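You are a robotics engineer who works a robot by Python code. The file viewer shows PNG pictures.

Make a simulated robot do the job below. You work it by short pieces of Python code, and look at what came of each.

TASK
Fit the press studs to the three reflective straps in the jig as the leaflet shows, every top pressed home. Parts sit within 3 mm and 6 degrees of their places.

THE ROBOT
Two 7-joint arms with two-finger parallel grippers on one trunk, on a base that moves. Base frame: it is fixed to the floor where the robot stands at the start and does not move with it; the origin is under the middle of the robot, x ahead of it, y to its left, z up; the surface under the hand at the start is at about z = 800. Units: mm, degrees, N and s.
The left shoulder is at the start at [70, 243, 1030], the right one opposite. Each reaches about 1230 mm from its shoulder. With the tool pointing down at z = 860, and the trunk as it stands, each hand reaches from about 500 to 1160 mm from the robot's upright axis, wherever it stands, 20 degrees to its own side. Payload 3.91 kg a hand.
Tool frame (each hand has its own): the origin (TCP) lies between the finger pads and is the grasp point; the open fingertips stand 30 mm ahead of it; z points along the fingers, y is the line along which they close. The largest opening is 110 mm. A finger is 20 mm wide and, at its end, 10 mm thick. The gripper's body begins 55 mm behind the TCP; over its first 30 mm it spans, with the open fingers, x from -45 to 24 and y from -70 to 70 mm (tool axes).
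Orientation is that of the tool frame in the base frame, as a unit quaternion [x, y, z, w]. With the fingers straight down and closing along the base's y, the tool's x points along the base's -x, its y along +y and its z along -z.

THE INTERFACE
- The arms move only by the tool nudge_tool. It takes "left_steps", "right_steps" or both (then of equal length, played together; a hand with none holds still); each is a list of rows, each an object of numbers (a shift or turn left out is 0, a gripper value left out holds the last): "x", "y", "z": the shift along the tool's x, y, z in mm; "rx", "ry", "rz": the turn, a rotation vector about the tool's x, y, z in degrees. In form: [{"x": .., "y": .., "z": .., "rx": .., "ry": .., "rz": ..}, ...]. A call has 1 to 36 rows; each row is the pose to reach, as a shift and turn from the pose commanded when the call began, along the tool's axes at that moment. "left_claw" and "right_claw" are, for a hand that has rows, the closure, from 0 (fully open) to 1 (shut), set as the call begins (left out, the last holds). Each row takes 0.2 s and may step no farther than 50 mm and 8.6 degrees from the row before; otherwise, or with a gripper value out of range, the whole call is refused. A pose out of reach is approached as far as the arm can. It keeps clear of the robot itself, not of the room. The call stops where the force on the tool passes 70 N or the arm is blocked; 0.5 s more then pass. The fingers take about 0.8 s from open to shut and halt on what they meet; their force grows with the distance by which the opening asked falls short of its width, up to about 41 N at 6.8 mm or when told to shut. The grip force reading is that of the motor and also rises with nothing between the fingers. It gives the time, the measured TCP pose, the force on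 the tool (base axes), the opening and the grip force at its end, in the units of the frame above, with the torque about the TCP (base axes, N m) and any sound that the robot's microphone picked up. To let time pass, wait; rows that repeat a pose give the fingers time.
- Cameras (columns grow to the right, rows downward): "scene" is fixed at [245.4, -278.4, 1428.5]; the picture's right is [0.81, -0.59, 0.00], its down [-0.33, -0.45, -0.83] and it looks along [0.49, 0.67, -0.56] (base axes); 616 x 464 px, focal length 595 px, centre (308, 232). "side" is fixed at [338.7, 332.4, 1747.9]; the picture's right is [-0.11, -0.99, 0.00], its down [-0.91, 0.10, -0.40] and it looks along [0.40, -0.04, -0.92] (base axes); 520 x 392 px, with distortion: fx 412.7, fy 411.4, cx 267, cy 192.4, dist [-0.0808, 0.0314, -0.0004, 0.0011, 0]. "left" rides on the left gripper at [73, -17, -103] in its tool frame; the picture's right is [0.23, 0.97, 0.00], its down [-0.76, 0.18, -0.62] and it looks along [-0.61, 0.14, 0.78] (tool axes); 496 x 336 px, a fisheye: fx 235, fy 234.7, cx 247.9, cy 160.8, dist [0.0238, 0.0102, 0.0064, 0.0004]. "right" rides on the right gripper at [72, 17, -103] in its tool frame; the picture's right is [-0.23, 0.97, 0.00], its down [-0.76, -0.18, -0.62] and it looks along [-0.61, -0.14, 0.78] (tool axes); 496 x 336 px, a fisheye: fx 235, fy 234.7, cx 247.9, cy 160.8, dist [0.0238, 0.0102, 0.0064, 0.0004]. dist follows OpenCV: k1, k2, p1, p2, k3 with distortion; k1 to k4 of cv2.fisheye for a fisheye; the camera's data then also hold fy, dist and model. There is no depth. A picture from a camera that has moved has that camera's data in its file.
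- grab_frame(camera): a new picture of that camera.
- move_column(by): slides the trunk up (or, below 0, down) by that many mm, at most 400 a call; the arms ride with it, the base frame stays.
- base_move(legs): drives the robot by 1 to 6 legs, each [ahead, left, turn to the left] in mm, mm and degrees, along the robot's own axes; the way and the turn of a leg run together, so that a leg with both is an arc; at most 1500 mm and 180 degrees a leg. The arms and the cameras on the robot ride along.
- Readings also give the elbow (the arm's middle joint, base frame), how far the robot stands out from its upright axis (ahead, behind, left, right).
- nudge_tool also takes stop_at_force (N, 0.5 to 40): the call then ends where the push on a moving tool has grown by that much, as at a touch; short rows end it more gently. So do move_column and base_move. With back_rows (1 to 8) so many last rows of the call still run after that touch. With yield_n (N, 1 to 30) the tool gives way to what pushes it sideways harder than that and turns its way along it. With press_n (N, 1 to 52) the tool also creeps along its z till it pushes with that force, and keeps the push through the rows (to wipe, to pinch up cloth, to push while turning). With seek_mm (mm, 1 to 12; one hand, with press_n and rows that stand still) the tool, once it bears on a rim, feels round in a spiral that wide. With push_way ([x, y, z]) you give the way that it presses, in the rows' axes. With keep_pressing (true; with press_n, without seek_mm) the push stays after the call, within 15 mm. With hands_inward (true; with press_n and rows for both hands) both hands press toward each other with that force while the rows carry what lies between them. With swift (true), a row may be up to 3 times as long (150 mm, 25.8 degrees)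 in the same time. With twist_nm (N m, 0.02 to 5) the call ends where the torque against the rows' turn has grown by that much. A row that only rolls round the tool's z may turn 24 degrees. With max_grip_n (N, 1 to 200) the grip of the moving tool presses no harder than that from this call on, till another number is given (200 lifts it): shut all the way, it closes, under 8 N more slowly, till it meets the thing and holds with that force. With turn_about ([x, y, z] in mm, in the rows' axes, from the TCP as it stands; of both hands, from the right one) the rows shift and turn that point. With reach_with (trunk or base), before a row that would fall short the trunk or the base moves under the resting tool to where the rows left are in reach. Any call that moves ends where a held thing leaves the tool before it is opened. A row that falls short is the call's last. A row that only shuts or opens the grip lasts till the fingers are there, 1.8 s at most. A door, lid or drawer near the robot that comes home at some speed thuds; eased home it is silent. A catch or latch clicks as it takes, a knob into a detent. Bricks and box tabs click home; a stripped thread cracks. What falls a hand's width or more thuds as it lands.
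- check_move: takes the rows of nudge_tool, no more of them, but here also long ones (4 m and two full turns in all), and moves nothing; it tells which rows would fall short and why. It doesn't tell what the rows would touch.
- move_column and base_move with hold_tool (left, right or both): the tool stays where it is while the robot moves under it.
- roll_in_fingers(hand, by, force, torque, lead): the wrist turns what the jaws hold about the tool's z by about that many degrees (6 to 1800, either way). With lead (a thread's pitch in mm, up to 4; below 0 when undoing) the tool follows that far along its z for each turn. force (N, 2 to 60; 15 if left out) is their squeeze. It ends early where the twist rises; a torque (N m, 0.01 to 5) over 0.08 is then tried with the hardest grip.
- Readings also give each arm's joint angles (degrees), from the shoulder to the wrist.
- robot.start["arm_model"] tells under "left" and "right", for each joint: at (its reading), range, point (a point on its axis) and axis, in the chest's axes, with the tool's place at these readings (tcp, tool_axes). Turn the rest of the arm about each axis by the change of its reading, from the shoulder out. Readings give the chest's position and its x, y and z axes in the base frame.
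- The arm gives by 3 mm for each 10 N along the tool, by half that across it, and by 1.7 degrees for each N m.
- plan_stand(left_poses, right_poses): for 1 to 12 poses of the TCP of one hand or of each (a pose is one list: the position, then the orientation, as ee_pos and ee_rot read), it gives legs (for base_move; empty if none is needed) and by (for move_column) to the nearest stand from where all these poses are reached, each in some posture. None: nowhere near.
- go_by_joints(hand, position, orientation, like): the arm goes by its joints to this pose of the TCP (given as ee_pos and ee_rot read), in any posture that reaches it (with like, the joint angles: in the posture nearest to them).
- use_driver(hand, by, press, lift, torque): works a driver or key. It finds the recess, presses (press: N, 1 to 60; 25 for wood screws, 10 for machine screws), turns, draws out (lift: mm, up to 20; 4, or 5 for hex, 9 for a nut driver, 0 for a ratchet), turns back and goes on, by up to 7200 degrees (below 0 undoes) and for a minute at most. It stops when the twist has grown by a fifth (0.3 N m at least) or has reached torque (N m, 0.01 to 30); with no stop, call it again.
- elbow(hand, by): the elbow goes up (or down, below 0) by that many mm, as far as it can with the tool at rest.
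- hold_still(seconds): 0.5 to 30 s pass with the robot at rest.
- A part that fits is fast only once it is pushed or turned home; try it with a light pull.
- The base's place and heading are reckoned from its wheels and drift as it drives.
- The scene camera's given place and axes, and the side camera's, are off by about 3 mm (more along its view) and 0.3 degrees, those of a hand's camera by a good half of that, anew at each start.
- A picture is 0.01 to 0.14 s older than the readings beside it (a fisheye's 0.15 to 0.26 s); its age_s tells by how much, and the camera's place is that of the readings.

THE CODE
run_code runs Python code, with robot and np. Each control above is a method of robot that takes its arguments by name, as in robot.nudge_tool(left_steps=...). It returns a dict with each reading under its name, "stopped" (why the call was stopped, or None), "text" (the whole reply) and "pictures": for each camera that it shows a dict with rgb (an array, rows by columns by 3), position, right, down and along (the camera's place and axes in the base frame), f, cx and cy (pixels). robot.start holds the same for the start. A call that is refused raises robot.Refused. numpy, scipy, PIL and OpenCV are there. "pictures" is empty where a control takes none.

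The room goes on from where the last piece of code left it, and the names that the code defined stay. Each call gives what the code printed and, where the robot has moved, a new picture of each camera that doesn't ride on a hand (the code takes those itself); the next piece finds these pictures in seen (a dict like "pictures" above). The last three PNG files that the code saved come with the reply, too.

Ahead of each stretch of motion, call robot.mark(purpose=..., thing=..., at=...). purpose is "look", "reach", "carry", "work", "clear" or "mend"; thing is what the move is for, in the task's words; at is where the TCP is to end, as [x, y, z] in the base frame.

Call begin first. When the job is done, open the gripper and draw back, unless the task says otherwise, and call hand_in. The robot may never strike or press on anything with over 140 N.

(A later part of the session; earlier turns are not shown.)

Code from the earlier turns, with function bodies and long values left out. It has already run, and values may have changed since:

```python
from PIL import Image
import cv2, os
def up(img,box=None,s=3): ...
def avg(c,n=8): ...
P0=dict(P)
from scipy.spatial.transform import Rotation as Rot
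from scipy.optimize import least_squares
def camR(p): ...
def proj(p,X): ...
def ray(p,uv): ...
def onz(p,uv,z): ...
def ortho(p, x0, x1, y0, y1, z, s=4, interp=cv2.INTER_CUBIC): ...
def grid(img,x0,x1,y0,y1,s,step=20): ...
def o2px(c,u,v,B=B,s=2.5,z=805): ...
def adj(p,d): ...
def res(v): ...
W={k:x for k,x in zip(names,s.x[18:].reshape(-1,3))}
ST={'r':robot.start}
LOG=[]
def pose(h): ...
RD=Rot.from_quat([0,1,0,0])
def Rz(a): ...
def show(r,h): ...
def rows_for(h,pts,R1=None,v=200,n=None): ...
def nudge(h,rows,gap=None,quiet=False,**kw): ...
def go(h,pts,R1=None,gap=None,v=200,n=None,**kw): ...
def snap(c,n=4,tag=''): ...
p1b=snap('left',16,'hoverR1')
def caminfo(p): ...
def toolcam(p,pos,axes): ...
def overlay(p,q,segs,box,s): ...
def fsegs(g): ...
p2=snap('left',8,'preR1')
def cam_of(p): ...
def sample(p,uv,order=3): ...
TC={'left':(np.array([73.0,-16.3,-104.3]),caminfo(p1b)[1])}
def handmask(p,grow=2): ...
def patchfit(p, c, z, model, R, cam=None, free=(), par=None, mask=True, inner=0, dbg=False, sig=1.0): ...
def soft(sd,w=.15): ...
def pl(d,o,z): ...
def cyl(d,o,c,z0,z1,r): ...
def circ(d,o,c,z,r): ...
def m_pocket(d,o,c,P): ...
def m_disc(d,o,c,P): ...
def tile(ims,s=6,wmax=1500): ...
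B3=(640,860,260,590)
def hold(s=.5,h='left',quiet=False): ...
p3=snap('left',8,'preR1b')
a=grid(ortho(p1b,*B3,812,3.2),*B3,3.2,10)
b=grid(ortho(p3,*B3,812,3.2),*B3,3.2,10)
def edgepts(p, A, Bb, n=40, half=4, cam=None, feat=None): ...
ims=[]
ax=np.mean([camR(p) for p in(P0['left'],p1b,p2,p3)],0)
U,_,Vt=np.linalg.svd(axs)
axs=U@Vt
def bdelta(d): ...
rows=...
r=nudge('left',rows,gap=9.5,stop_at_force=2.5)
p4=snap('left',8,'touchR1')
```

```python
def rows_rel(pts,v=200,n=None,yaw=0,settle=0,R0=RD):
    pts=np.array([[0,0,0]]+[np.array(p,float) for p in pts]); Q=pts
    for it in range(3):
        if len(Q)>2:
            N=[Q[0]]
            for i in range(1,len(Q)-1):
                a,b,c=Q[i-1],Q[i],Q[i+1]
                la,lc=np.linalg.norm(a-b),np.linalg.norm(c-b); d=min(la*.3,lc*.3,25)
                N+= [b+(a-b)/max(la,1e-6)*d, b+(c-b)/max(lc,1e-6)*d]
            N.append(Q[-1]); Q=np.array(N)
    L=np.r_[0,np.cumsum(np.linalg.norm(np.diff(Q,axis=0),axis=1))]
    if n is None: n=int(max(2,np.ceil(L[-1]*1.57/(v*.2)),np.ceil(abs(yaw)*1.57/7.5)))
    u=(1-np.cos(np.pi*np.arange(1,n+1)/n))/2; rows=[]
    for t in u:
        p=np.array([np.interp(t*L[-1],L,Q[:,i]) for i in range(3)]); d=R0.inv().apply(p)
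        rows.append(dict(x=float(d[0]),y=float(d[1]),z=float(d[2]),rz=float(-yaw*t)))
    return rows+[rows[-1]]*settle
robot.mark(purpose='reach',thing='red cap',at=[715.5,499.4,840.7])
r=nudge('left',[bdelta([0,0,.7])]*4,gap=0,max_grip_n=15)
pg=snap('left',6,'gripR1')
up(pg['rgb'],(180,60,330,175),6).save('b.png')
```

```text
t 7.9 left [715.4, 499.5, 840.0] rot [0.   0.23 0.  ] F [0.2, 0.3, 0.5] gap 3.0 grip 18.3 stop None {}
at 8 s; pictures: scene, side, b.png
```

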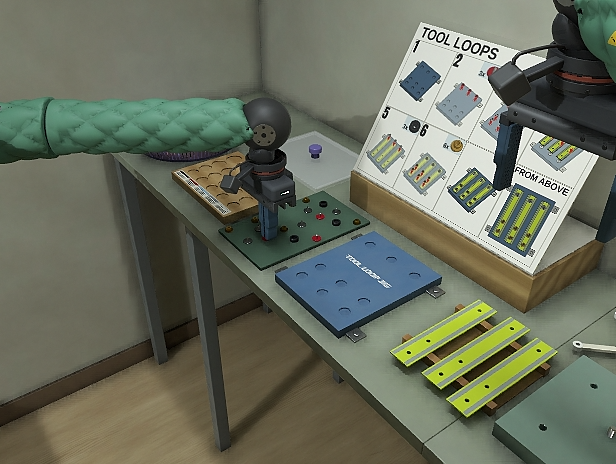

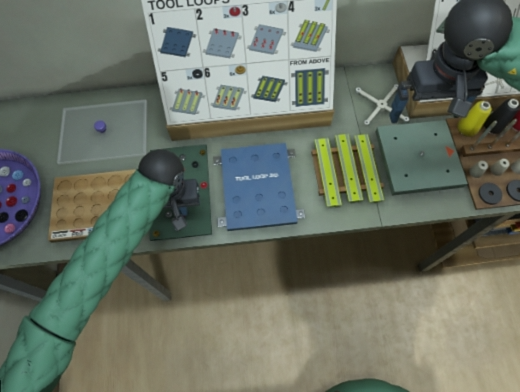

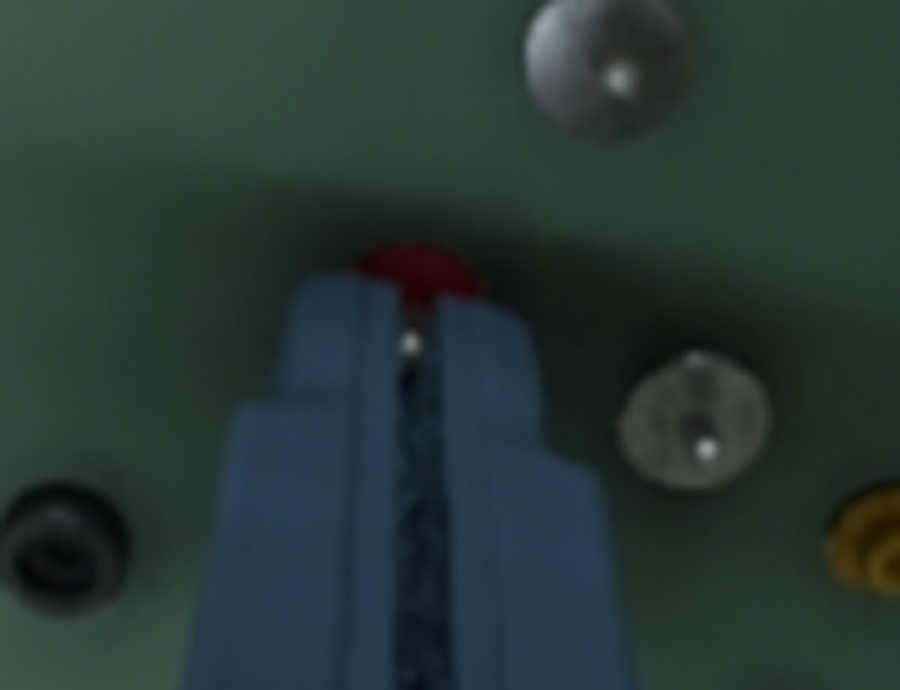

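```python
CMD={'left':np.array([715.4,499.4,840.6])}
def mv(h,pts,v=200,gap=None,settle=2,yaw=0,n=None,R0=RD,**kw):
    rel=[np.array(p,float)-CMD[h] for p in pts]
    r=nudge(h,rows_rel(rel,v,n,yaw,settle,R0),gap,**kw); CMD[h]=np.array(pts[-1],float); return r
robot.mark(purpose='carry',thing='red cap',at=[849.5,363.5,866])
r=mv('left',[[715.4,499.4,875],[849.5,363.5,880],[849.5,363.5,866]],v=200)
p5=snap('left',8,'hovA2'); print(p5['position'],p5['position']-CMD['left'])
up(p5['rgb'],s=3).save('a.png')
B5=(770,900,210,410)
Image.fromarray(grid(ortho(p5,*B5,815,7),*B5,7,10)).save('b.png')
```

```text
t 10.2 left [850.1, 363.2, 867.1] rot [0.   0.23 0.  ] F [-0.6, 0.1, -0.2] gap 3.0 grip 18.1 stop None {}
[777.2 347.3 970.3] [-72.3 -16.2 104.3]
at 10 s; pictures: scene, side, a.png, b.png
```

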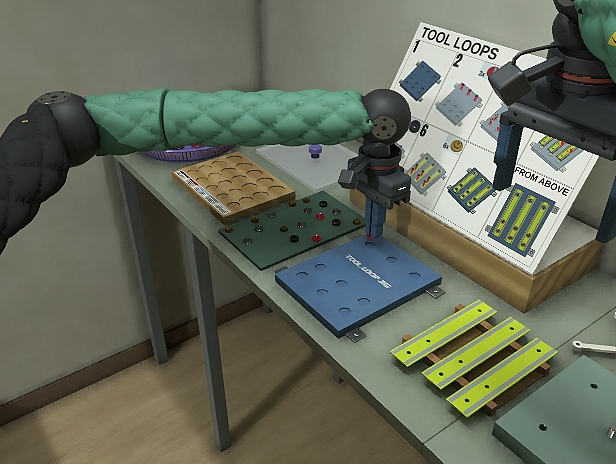

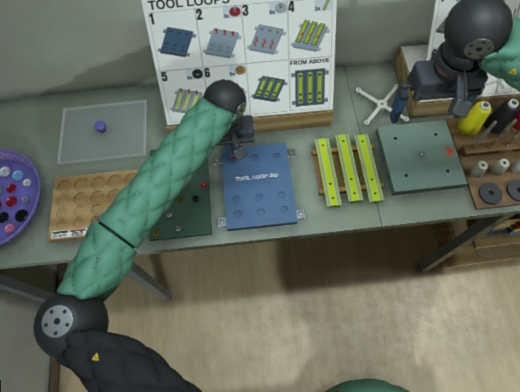

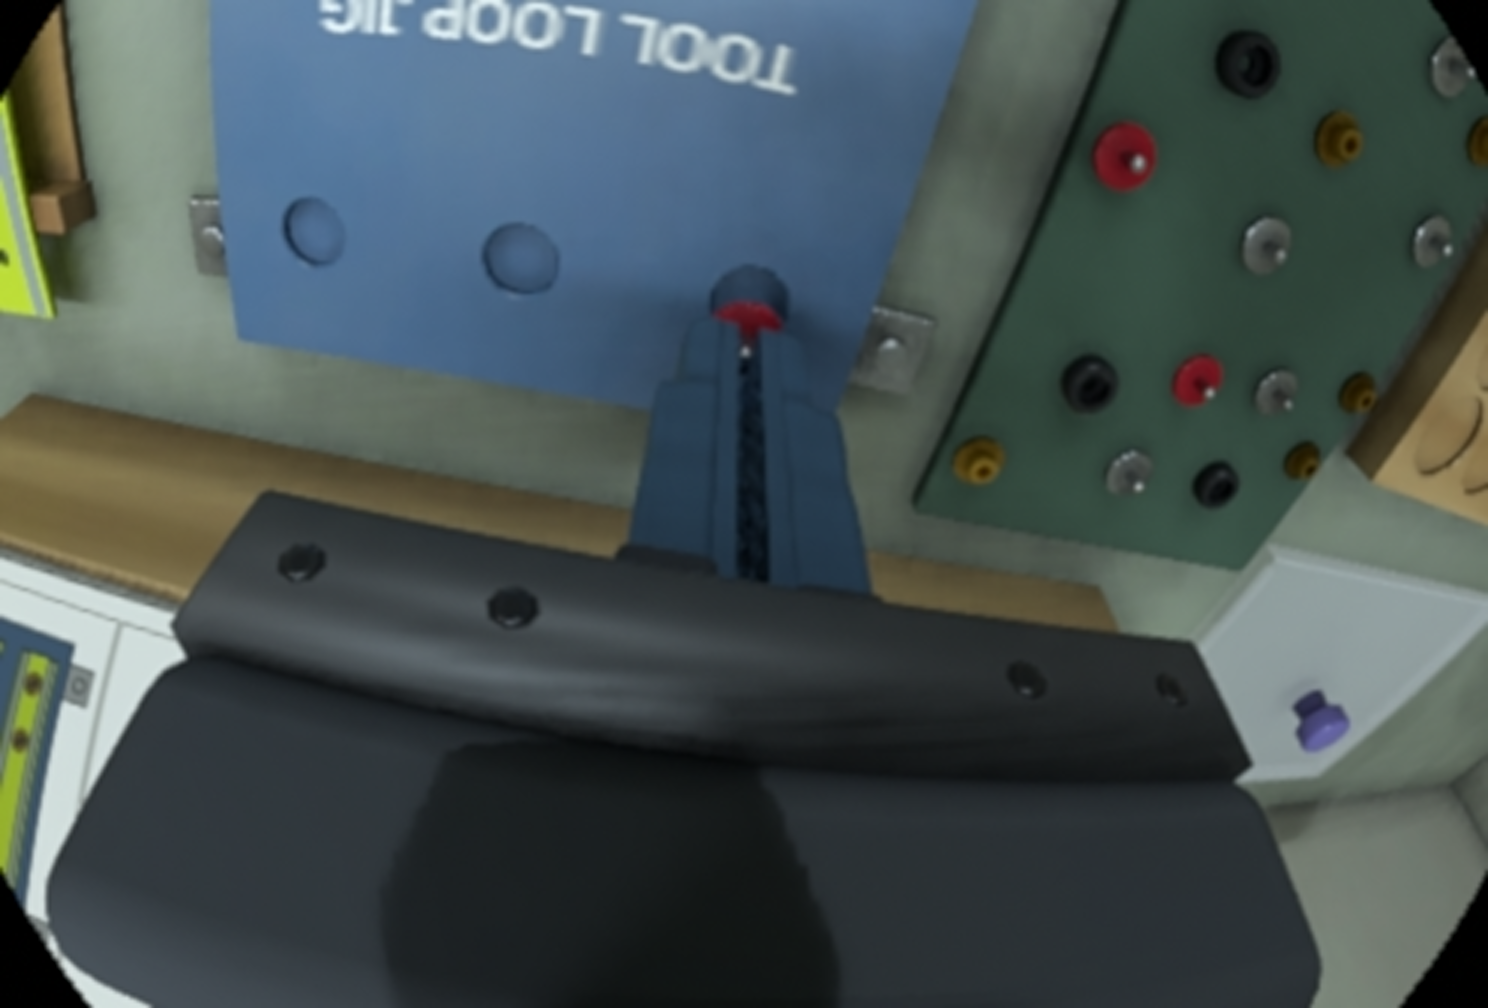

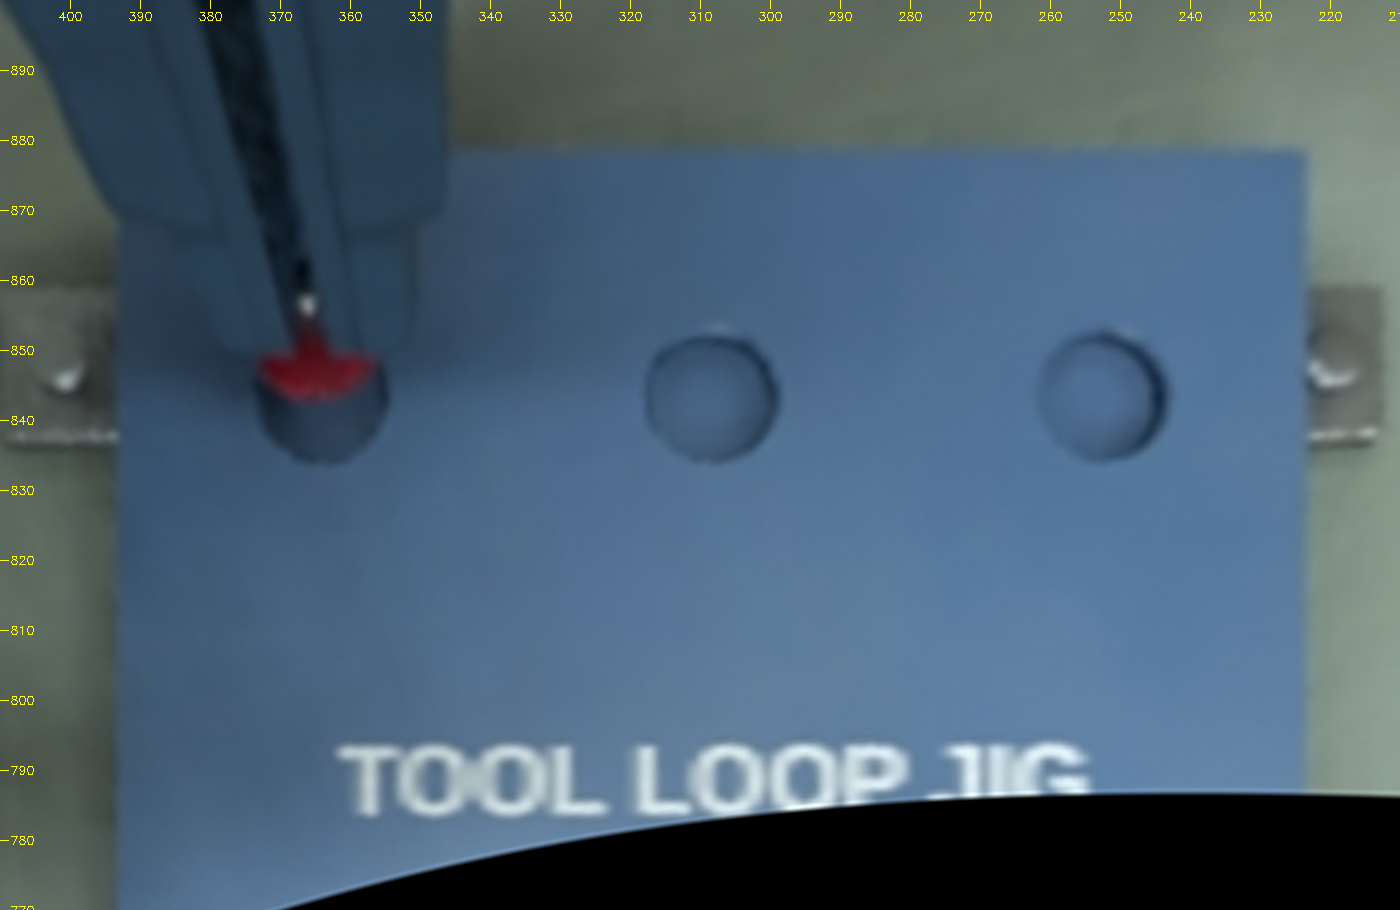

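```python
JZ=815.0
JP=dict(x=694.2,y=307.3,yaw=.25,py=56.1,x1=39.0,x2=150.0,fr=-35.,bk=185.,lf=85.,rt=-85.)
def J(u,v,z=None,jp=None):
    jp=jp or JP; a=np.radians(jp['yaw']); return np.array([jp['x']+u*np.cos(a)-v*np.sin(a),jp['y']+u*np.sin(a)+v*np.cos(a),JZ if z is None else z])
def Jinv(X,jp=None):
    jp=jp or JP; a=np.radians(jp['yaw']); d=np.atleast_2d(X)[:,:2]-[jp['x'],jp['y']]
    return np.c_[d[:,0]*np.cos(a)+d[:,1]*np.sin(a),-d[:,0]*np.sin(a)+d[:,1]*np.cos(a)]
def pk(k,z=None,jp=None):
    jp=jp or JP; return J([0,jp['x1'],jp['x2']][int(k[1])],{'A':1,'B':0,'C':-1}[k[0]]*jp['py'],z,jp)
ALLP=[a+b for a in'ABC' for b in'012']
FILLED=set()
def jigobs(p,cam,half=4,pockets=True):
    ob=[]; j=JP
    for nm,A,Bb,n in[('fr',(j['fr'],j['lf']-3),(j['fr'],j['rt']+3),60),('bk',(j['bk'],j['lf']-3),(j['bk'],j['rt']+3),60),
                   ('lf',(j['fr']+3,j['lf']),(j['bk']-3,j['lf']),70),('rt',(j['fr']+3,j['rt']),(j['bk']-3,j['rt']),70)]:
        e=edgepts(p,J(*A),J(*Bb),n,half,cam,feat=[-1,0,1])
        if len(e)>3: ob.append((nm,e))
    if pockets:
      for k in ALLP:
        if k in FILLED: continue
        uv=proj(cam,pk(k))[0]
        if not(15<uv[0]<480 and 12<uv[1]<200): continue
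        if p['_m'][int(uv[1]),int(uv[0])]: continue
        o=patchfit(p,pk(k),JZ,m_pocket,14,cam=cam,par=dict(z=JZ,r=9.25,dep=2.5),sig=.8)
        if o and o['vis']>.85 and np.linalg.norm(o['c']-pk(k)[:2])<3: ob.append((k,o['uv'][None]))
    return ob
def jigres(cam,ob,jp=None):
    jp=jp or JP; r=[]
    for nm,e in ob:
        X=onz(cam,e,JZ); u=Jinv(X,jp); sc_=np.linalg.norm(X-cam['position'],axis=1)**1.5/170**1.5
        if nm in('fr','bk'): r.append((u[:,0]-jp[nm])/(.5*sc_))
        elif nm in('lf','rt'): r.append((u[:,1]-jp[nm])/(.5*sc_))
        else: r.append((X[0,:2]-pk(nm,jp=jp)[:2])/(.12*sc_))
    return np.concatenate(r)
def locate(p,init=None,verbose=True,rsig=.15,extra=None,iters=(6,3),pockets=True):
    base=dict(p); base.pop('fit',None); d=np.zeros(6) if init is None else np.array(init,float)
    for i,half in enumerate(iters):
        cam=adj(base,d); ob=jigobs(p,cam,half,pockets=pockets and(i==len(iters)-1))
        f=lambda v: np.r_[jigres(adj(base,v),ob),v[:3]/3,v[3:]/rsig,extra(adj(base,v)) if extra else []]
        s=least_squares(f,d,loss='soft_l1'); d=s.x
    p['fit']={k:v for k,v in adj(base,d).items() if k in('position','right','down','along','f','fy','cx','cy','dist','model')}; p['ob']=ob; p['d']=d
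    if verbose: print(p['tag'],'corr',np.round(d,2),'rms',round(float(np.sqrt(np.mean(s.fun**2))),2),[(n,len(e)) for n,e in ob])
    return p['fit']
use=[p1b,p3,p4,p5]
for p in use: locate(p)
keys=['py','x1','x2','fr','bk']
def f(v,rep=False):
    jp=dict(JP); jp.update(zip(keys,v[:5])); jp['lf']=85+v[5]; jp['rt']=-85+v[5]; r=[]
    for i,p in enumerate(use):
        d=v[6+6*i:12+6*i]; cam=adj(p,d); r+=[jigres(cam,p['ob'],jp),d[:3]/3,d[3:]/.2]
        if rep:
            print(p['tag'],np.round(d,2))
            for nm,e in p['ob']:
                u=Jinv(onz(cam,e,JZ),jp); print('  ',nm,np.round(np.median(u,0),2),np.round(np.std(u,0),2))
    return np.concatenate(r)
s=least_squares(f,np.r_[[JP[k] for k in keys],0,np.concatenate([p['d'] for p in use])],loss='soft_l1')
print(np.round(s.x[:6],2)); f(s.x,True);
```

```text
hoverR1 corr [ 1.94  0.21 -2.13  0.1   0.14  0.23] rms 0.44 [('fr', 47), ('bk', 9), ('lf', 47), ('rt', 59), ('A0', 1), ('A1', 1), ('B0', 1), ('B1', 1), ('C0', 1), ('C1', 1), ('C2', 1)]
preR1b corr [ 0.84 -0.1   1.69 -0.02  0.2   0.05] rms 0.46 [('fr', 22), ('bk', 22), ('lf', 39), ('rt', 14), ('A0', 1), ('A1', 1), ('B0', 1), ('B1', 1), ('C2', 1)]
touchR1 corr [ 1.57  0.86  0.99 -0.04  0.24 -0.01] rms 0.37 [('fr', 16), ('bk', 26), ('lf', 35), ('rt', 6), ('A0', 1), ('A1', 1), ('C2', 1)]
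hovA2 corr [ 0.94 -0.61  0.11  0.01  0.12  0.14] rms 0.35 [('bk', 40), ('lf', 31), ('rt', 29), ('B2', 1), ('C2', 1)]
[ 55.78  38.83 149.18 -35.08 184.62  -0.32]
hoverR1 [ 1.98 -0.01 -2.68  0.03  0.13  0.21]
   fr [-35.07  17.72] [ 0.08 37.75]
   bk [185.04 -71.26] [0.14 7.11]
   lf [39.31 84.73] [42.11  0.13]
   rt [ 92.09 -85.39] [52.86  0.16]
   A0 [ 0.09 55.72] [0. 0.]
   A1 [38.82 55.65] [0. 0.]
   B0 [-0.1  -0.05] [0. 0.]
   B1 [38.75 -0.04] [0. 0.]
   C0 [  0.08 -55.69] [0. 0.]
   C1 [ 38.86 -55.56] [0. 0.]
   C2 [148.97 -55.59] [0. 0.]
preR1b [ 0.76 -0.69  1.35  0.    0.16  0.06]
   fr [-35.05  52.3 ] [ 0.09 17.71]
   bk [184.88 -53.11] [ 0.19 17.64]
   lf [27.04 84.65] [34.98  0.06]
   rt [161.78 -85.56] [12.49  0.14]
   A0 [-0.   55.85] [0. 0.]
   A1 [38.79 55.78] [0. 0.]
   B0 [-0.07 -0.01] [0. 0.]
   B1 [38.96 -0.04] [0. 0.]
   C2 [148.55 -55.4 ] [0. 0.]
touchR1 [ 1.66  0.5   0.97 -0.04  0.3  -0.01]
   fr [-35.07  60.51] [ 0.07 12.92]
   bk [184.78 -47.57] [ 0.18 20.82]
   lf [20.99 84.63] [31.44  0.06]
   rt [174.17 -85.5 ] [5.29 0.15]
   A0 [-1.000e-02  5.582e+01] [0. 0.]
   A1 [38.84 55.88] [0. 0.]
   C2 [148.93 -55.72] [0. 0.]
hovA2 [-0.09 -0.29 -0.3  -0.16 -0.03  0.18]
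   bk [184.58 -27.96] [ 0.09 32.11]
   lf [119.42  84.71] [27.68  0.04]
   rt [138.21 -85.23] [25.98  0.12]
   B2 [ 1.4922e+02 -8.0000e-02] [0. 0.]
   C2 [149.28 -55.89] [0. 0.]
at 10 s; pictures: none, as the robot has not moved
```

```python
JP.update(py=56.0,x1=39.0,x2=149.85,fr=-35.2,bk=185.4,lf=85.05,rt=-85.65)
for p in use: locate(p,init=p['d'],iters=(3,))
def arcpts(p,cam,c,z,r,feat,angs,half=2.5,mask=True,sign=-1,minc=1.0):
    out=[]; s=np.arange(-half,half+.01,.05)
    if '_m' not in p: p['_m']=handmask(p)
    H,Wd=p['rgb'].shape[:2]
    for a in np.radians(angs):
        n=np.array([np.cos(a),np.sin(a)]); XY=np.array(c[:2])+(r+s)[:,None]*n; uv=proj(cam,np.c_[XY,s*0+z])
        if uv.min()<2 or uv[:,0].max()>Wd-3 or uv[:,1].max()>H-3: continue
        if mask and p['_m'][np.round(uv[:,1]).astype(int),np.round(uv[:,0]).astype(int)].any(): continue
        I=sample(p,uv); v=feat(I) if callable(feat) else I@np.array(feat); g=np.gradient(v)*sign/.05
        j=np.argmax(g)
        if j<4 or j>len(s)-5 or g[j]<minc: continue
        lo=g>g[j]*.6; a_=j;b=j
        while a_>0 and lo[a_-1]: a_-=1
        while b<len(s)-1 and lo[b+1]: b+=1
        w=g[a_:b+1]-g[j]*.6; out.append(np.array(c[:2])+(r+s[a_:b+1]@w/w.sum())*n)
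    return np.array(out).reshape(-1,2)
def cfit(E,c,r,freer=False):
    f=lambda v: np.linalg.norm(E-v[:2],axis=1)-(v[2] if freer else r)
    s=least_squares(f,np.r_[c[:2],r] if freer else np.array(c[:2],float),loss='soft_l1',f_scale=.15)
    return s.x,float(np.sqrt(np.mean(s.fun**2)))
RED=[1,-1,0]
for p,k in[(p1b,'R1'),(p3,'R2'),(p5,'R2'),(p5,'R3')]:
    cam=p['fit']; c=W[k][:2]+[1,1]
    for it in range(2):
        E=arcpts(p,cam,c,808,8.7,RED,np.arange(0,360,8)); v,e=cfit(E,c,8.7,True); c=v[:2]
    dr=c-cam['position'][:2]; t=np.linalg.norm(dr)/(cam['position'][2]-808); dr/=np.linalg.norm(dr)
    a=(E-c)@dr; b=(E-c)@[-dr[1],dr[0]]
    print(p['tag'],k,np.round(v,2),round(e,2),len(E),'tan',round(t,2),'along',round(np.ptp(a)/2,2),'across',round(np.ptp(b)/2,2))
qt=toolcam(p5,*TC['left'])
for p in(p4,pg,p5):
  for z in(33.3,):
    c=np.array([4.5,0])
    for it in range(2):
        E=arcpts(p,qt,c,z,8.6,RED,np.arange(-40,41,4),mask=False); v,e=cfit(E,c,8.6); c=v[:2]
    print(p['tag'],z,np.round(c,2),round(e,2),len(E),np.round(cfit(E,c,8.6,True)[0],2))
up(p5['rgb'],(345,0,496,175),8).save('a.png')
```

```text
hoverR1 corr [ 1.74  0.6  -2.01  0.03  0.12  0.21] rms 0.24 [('fr', 47), ('bk', 9), ('lf', 47), ('rt', 58), ('A0', 1), ('A1', 1), ('B0', 1), ('B1', 1), ('C0', 1), ('C1', 1), ('C2', 1)]
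preR1b corr [ 0.52 -0.01  1.86  0.01  0.14  0.07] rms 0.26 [('fr', 22), ('bk', 22), ('lf', 39), ('rt', 14), ('A0', 1), ('A1', 1), ('B0', 1), ('B1', 1), ('C2', 1)]
touchR1 corr [ 1.37  1.1   1.39 -0.02  0.25  0.  ] rms 0.27 [('fr', 16), ('bk', 26), ('lf', 35), ('rt', 6), ('A0', 1), ('A1', 1), ('C2', 1)]
hovA2 corr [ 0.35 -0.22  0.4  -0.13 -0.02  0.17] rms 0.24 [('bk', 40), ('lf', 31), ('rt', 29), ('B2', 1), ('C2', 1)]
hoverR1 R1 [711.3  498.19   8.73] 0.13 35 tan 0.47 along 8.79 across 8.6
preR1b R2 [784.73 441.85   8.38] 0.11 25 tan 0.97 along 6.07 across 8.26
hovA2 R2 [783.03 443.17   8.65] 0.14 45 tan 0.59 along 8.88 across 8.52
hovA2 R3 [833.47 499.52   8.69] 0.3 43 tan 1.0 along 9.1 across 8.43
touchR1 33.3 [ 5.13 -0.16] 0.08 21 [ 4.59 -0.14  9.11]
gripR1 33.3 [ 5.37 -0.05] 0.09 21 [ 5.34 -0.05  8.63]
hovA2 33.3 [5.55 0.32] 0.05 21 [5.7  0.31 8.46]
at 10 s; pictures: a.png
```

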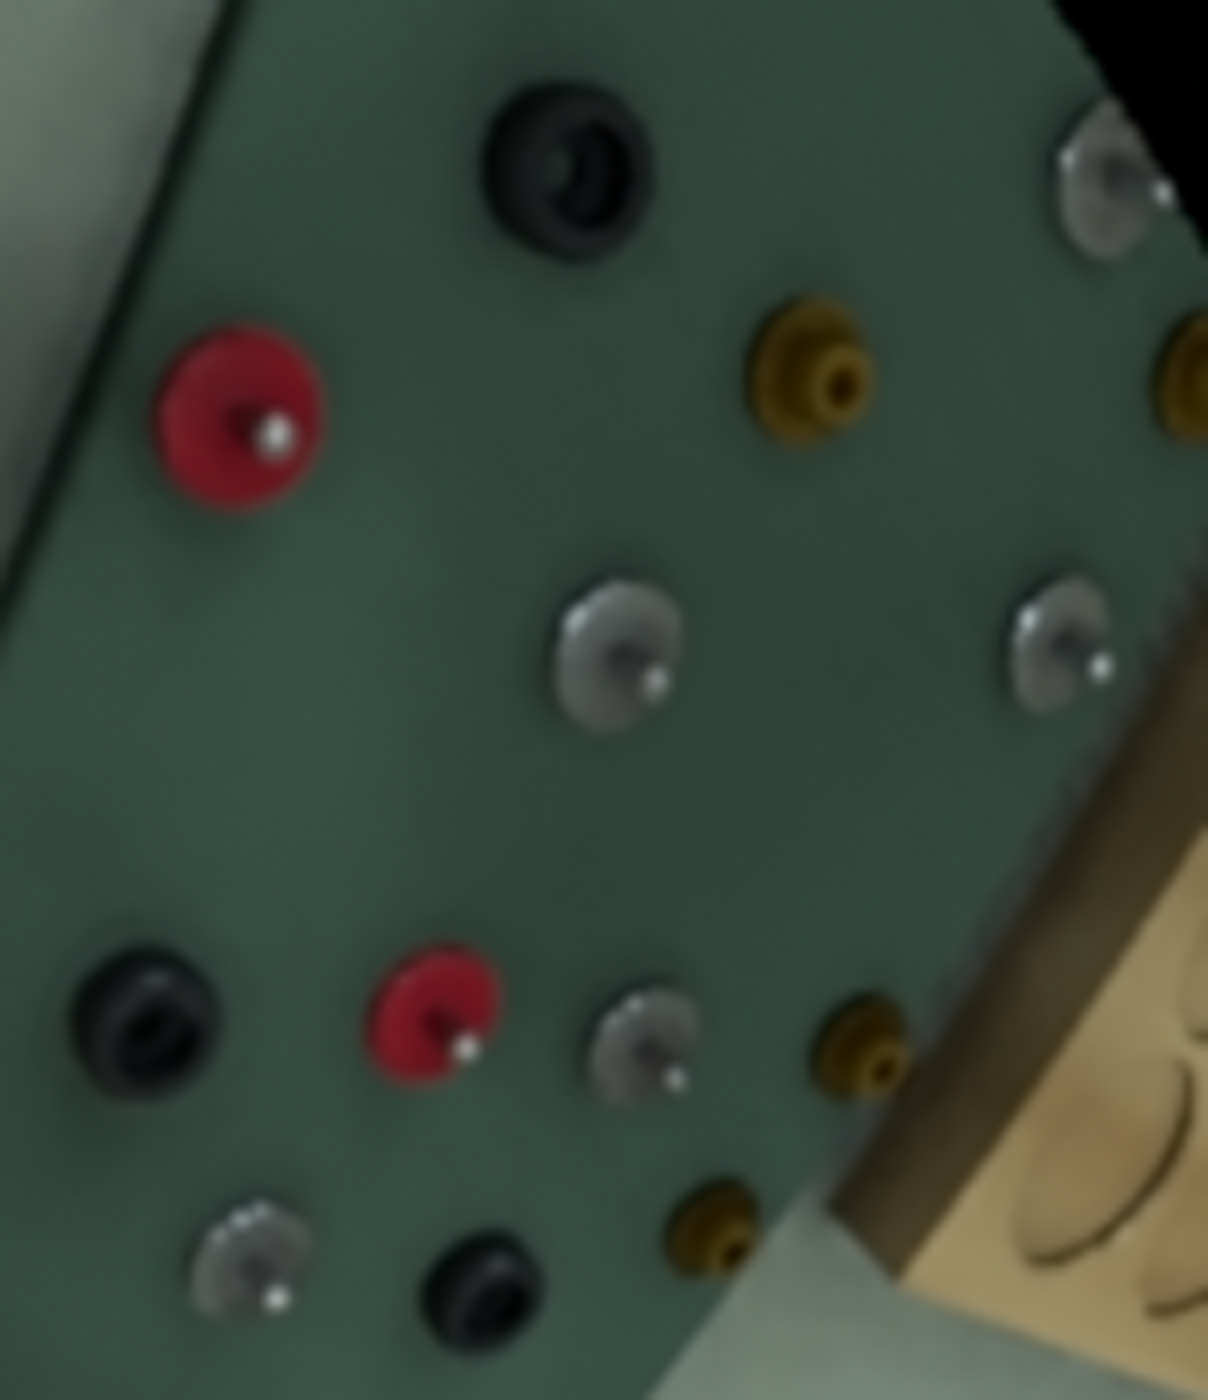

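```python
def t2w(p,xt,h='left'):
    cam=p['fit']; return cam['position']+camR(cam).T@(TC[h][1]@(np.array(xt,float)-TC[h][0]))
def tilt(p,h='left'):
    M=camR(p['fit']).T@TC[h][1]; return np.round((Rot.from_matrix(M)*RD.inv()).as_rotvec(degrees=True),2)
for p in use: print(tilt(p))
X=t2w(p5,[5.55,.3,33.3]); T=pk('A2'); print(X,T,T-X)
o=patchfit(p5,T,JZ,m_pocket,14,par=dict(z=JZ,r=9.25,dep=2.5),sig=.8,mask=p5['_m']|(cv2.dilate((p5['rgb'][...,0]>p5['rgb'][...,2]).astype(np.uint8),np.ones((5,5),np.uint8))>0)); print(o['c'],o['vis'])
E=arcpts(p5,p5['fit'],T,JZ,9.25,[1,1,1],np.arange(110,251,6),sign=1); print(cfit(E,T,9.25,True),cfit(E,T,9.25))
def descend(h,dxy,fast,slow,step=.7,F=3,gap=None,**kw):
    rows=[bdelta([dxy[0]*min(1,t*2.2),dxy[1]*min(1,t*2.2),-fast*t]) for t in np.linspace(0,1,int(np.ceil(fast/4.5))+1)[1:]]
    rows+=[bdelta([dxy[0],dxy[1],-fast-step*(i+1)]) for i in range(int(np.ceil(slow/step)))]
    r=nudge(h,rows,gap,stop_at_force=F,**kw)
    import re
    m=re.search(r'row (\d+)',r['stopped'] or '')
    dz=rows[-1]['z'] if not m else rows[max(int(m.group(1))-2,0)]['z']
    CMD[h]=CMD[h]+[dxy[0],dxy[1],-dz]; print('   went down about',round(dz,1),'cmd',np.round(CMD[h],1))
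    return r,dz
```

```text
[-0.05  0.14  0.22]
[0.26 0.07 0.09]
[0.16 0.21 0.07]
[-0.12  0.09  0.18]
[844.23329737 362.65010494 833.25757909] [843.80422822 363.95330882 815.        ] [ -0.42906915   1.30320388 -18.25757909]
[843.59450182 363.61902543] 0.5228937728937729
(array([843.22159948, 363.66180927,   9.14361668]), 0.15394469323331722) (array([843.36132865, 363.65590929]), 0.1577693322977613)
at 10 s; pictures: none, as the robot has not moved
```

```python
robot.mark(purpose='carry',thing='red cap',at=[848.9,364.6,846])
r,dz=descend('left',[-.6,1.1],15.5,8)
p6=snap('left',8,'seatA2'); locate(p6); X=t2w(p6,[5.55,.3,33.3]); print(X,X-pk('A2'),tilt(p6))
up(p6['rgb'],(200,70,300,150),12).save('a.png')
```

```text
t 13.1 left [850.0, 365.3, 847.2] rot [0.   0.23 0.  ] F [0.7, 0.3, -0.6] gap 3.0 grip 17.9 stop stopped in row 12 (left hand): the force on the tool changed by as much as was asked; the commanded pose now lies on the row's line, as far along as the tool got {}
   went down about 20.4 cmd [848.9 364.6 845.6]
seatA2 corr [ 0.54 -0.27 -1.02 -0.13  0.03  0.06] rms 0.26 [('bk', 41), ('lf', 28), ('rt', 29), ('B2', 1), ('C2', 1)]
[844.52427356 363.47681774 813.43606358] [ 0.72004534 -0.47649108 -1.56393642] [-0.12  0.18  0.15]
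at 13 s; pictures: scene, side, a.png
```

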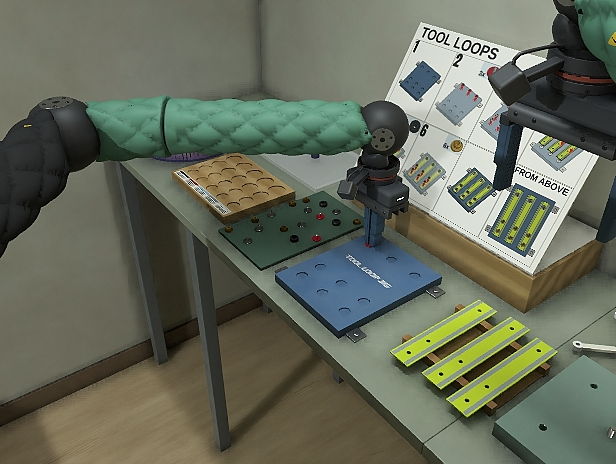

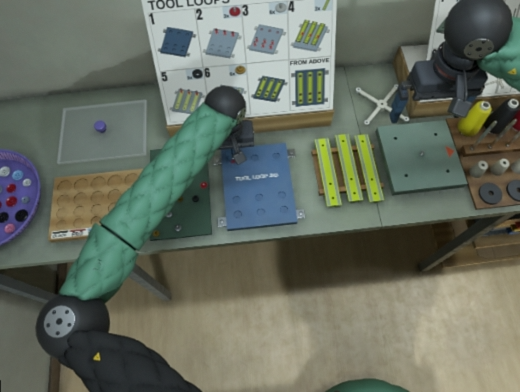

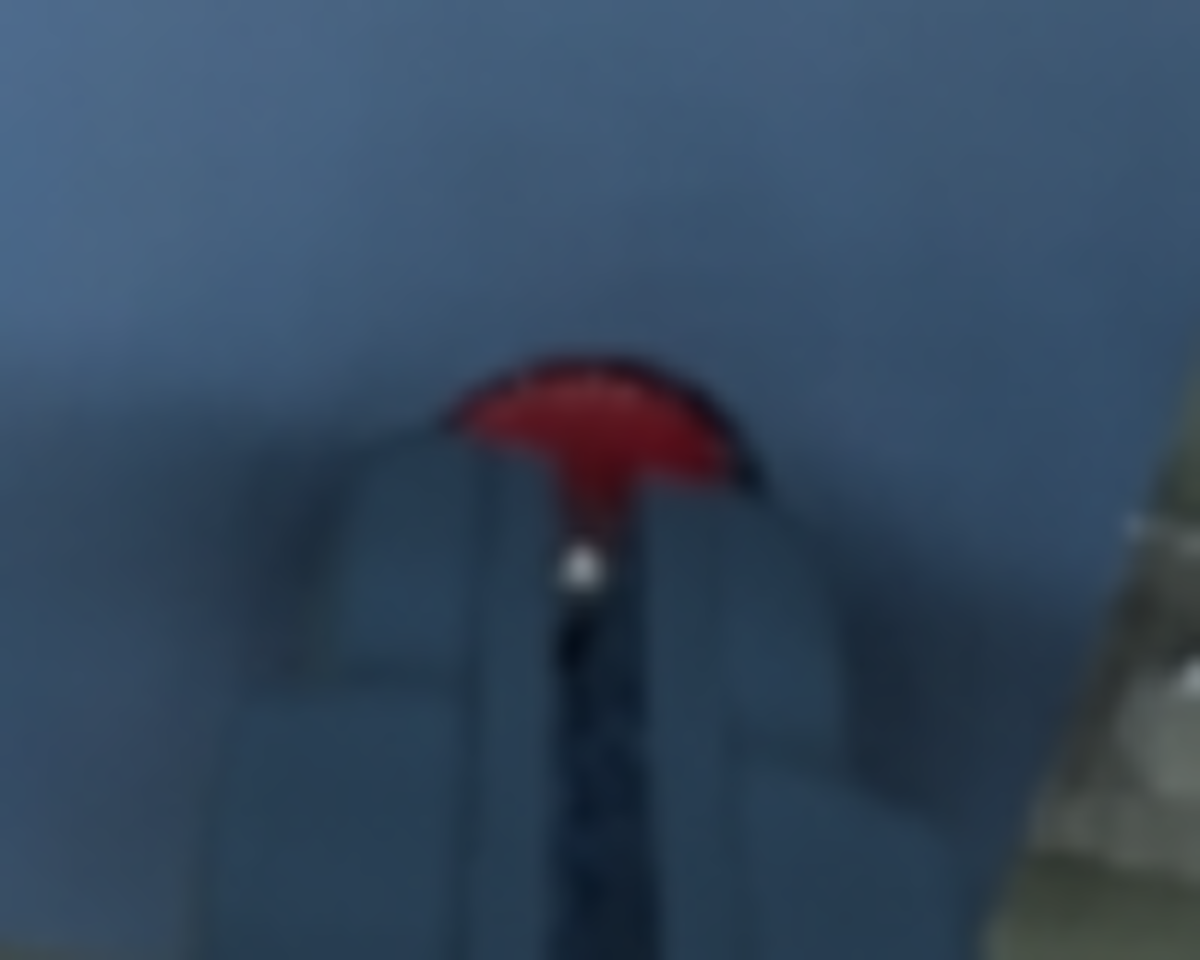

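```python
def sync(p,h='left'):
    X=t2w(p,[0,0,0],h); print('   true-cmd',np.round(X-CMD[h],2),'tilt',tilt(p,h)); CMD[h]=X
sync(p6)
W['R2']=np.array([783.0,442.1,809.7]); W['R3']=np.array([832.9,497.9,809.7])
OFF=5.3
def release_to(h,thing,nxt,thing2,gap=9.5,up_=24,v=200,gap2=None,yaw=0):
    c=CMD[h].copy()
    robot.mark(purpose='clear',thing=thing,at=[float(c[0]),float(c[1]),float(c[2]+up_)])
    nudge(h,[dict(x=0)],gap=gap,quiet=True)
    robot.mark(purpose='reach',thing=thing2,at=[float(a) for a in nxt])
    zt=max(c[2]+up_,nxt[2]+10)
    return mv(h,[[c[0],c[1],zt],[nxt[0],nxt[1],zt],nxt],v=v,gap=gap2,yaw=yaw)
FILLED.add('A2')
r=release_to('left','red cap',[W['R2'][0]+OFF,W['R2'][1],856],'red cap')
p=snap('left',8,'hovR2'); locate(p); sync(p)
up(p['rgb'],s=3).save('a.png')
def redfit(p,c,z=809.7):
    for it in range(2):
        E=arcpts(p,p['fit'],c,z,8.7,RED,np.arange(0,360,6)); v,e=cfit(E,c,8.72); c=v[:2]
    print('   red at',np.round(c,2),'rms',round(e,2),len(E)); return c
c=redfit(p,W['R2'][:2]); print(c+[OFF,0]-CMD['left'][:2])
```

```text
true-cmd [ 1.28 -1.34  1.12] tilt [-0.12  0.18  0.15]
t 15.5 left [788.2, 443.9, 856.7] rot [0.   0.23 0.  ] F [-1.4, -0.6, -0.4] gap 9.5 grip 0.3 stop None {}
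hovR2 corr [-0.44  0.7  -1.88  0.09  0.09  0.04] rms 0.23 [('bk', 24), ('lf', 42), ('rt', 24), ('A1', 1), ('B1', 1), ('B2', 1), ('C2', 1)]
   true-cmd [-0.58  0.22  0.34] tilt [0.03 0.23 0.1 ]
   red at [783.34 442.1 ] rms 0.17 32
[ 0.91450812 -0.22467925]
at 16 s; pictures: scene, side, a.png
```

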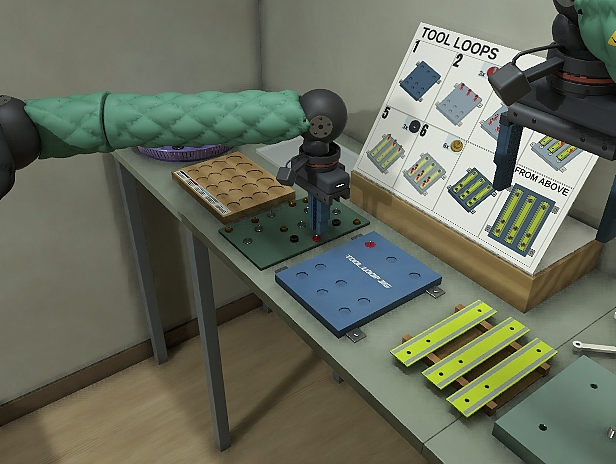

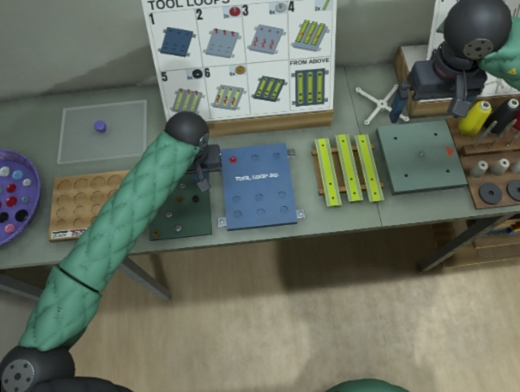

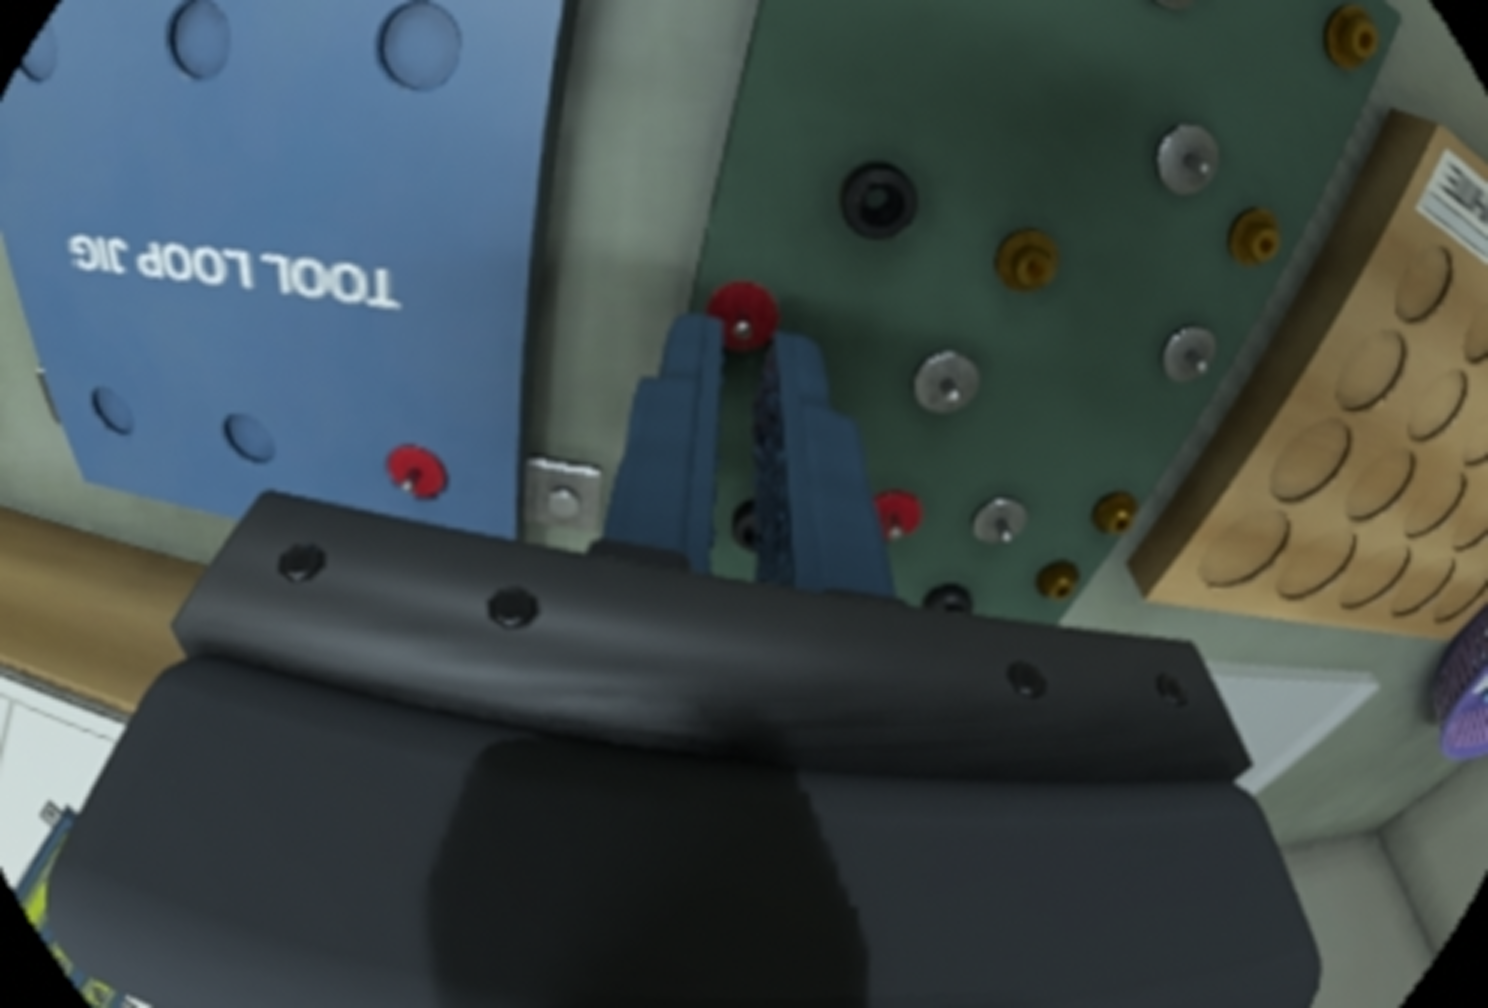

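```python
print(redfit(p,pk('A2')[:2],815)-pk('A2')[:2])
up(p['rgb'],(60,125,170,180),10).save('b.png')
TOUCH=841.8
def pick_post(thing,c,tgt,hz=866):
    d=c+[OFF,0]-CMD['left'][:2]
    robot.mark(purpose='reach',thing=thing,at=[float(c[0]+OFF),float(c[1]),TOUCH])
    r,dz=descend('left',d,CMD['left'][2]-TOUCH-2.0,6,step=.8,F=2.5)
    r=nudge('left',[bdelta([0,0,.6])]*3,gap=0,max_grip_n=15); CMD['left'][2]+=.6
    if not 1.5<r['left_finger_gap']<5.5: print('GRIP?'); return None
    pgr=snap('left',2,'grip'); 
    c0=CMD['left'].copy(); T=pk(tgt); to=[T[0]+OFF,T[1],hz]
    robot.mark(purpose='carry',thing=thing,at=[float(a) for a in to])
    mv('left',[[c0[0],c0[1],874],[to[0],to[1],876],to],v=200)
    p=snap('left',8,'hov'+tgt); locate(p); sync(p); return p
def held_red(p):
    qt=toolcam(p,*TC['left']); c=np.array([5.3,0])
    for it in range(2):
        E=arcpts(p,qt,c,33.3,8.6,RED,np.arange(-40,41,4),mask=False); v,e=cfit(E,c,8.6); c=v[:2]
    print('   held',np.round(c,2),round(e,2),len(E)); return np.r_[c,33.3]
p=pick_post('red cap',c,'B2')
hx=held_red(p); X=t2w(p,hx); print(pk('B2')-X)
E=arcpts(p,p['fit'],pk('B2'),JZ,9.25,[1,1,1],np.arange(110,251,6),sign=1); print(cfit(E,pk('B2'),9.25)[0]-pk('B2')[:2])
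up(p['rgb'],s=3).save('a.png')
```

```text
red at [844.1 363.3] rms 0.19 53
[ 0.29486696 -0.65483276]
t 18.0 left [789.6, 443.1, 841.0] rot [0.   0.23 0.  ] F [0.0, 0.3, -0.3] gap 9.6 grip 0.0 stop stopped in row 10 (left hand): the force on the tool changed by as much as was asked; the commanded pose now lies on the row's line, as far along as the tool got {}
   went down about 17.3 cmd [788.6 442.1 839. ]
t 19.3 left [789.2, 442.8, 841.4] rot [0.23 0.11 0.  ] F [0.2, -0.7, -0.8] gap 2.9 grip 17.9 stop None {}
t 21.6 left [850.0, 307.2, 869.6] rot [0.23 0.   0.  ] F [0.5, 0.2, 0.0] gap 2.9 grip 17.3 stop None {}
hovB2 corr [-0.33  0.3  -1.13 -0.09 -0.03  0.13] rms 0.37 [('bk', 34), ('lf', 44), ('rt', 29), ('C2', 1)]
   true-cmd [-0.02 -0.77  2.51] tilt [ 0.22 -0.06  0.18]
   held [5.95 0.14] 0.09 21
[  0.63266337   0.5233086  -20.20445045]
[-0.44157336 -0.45969879]
at 22 s; pictures: scene, side, b.png, a.png
```

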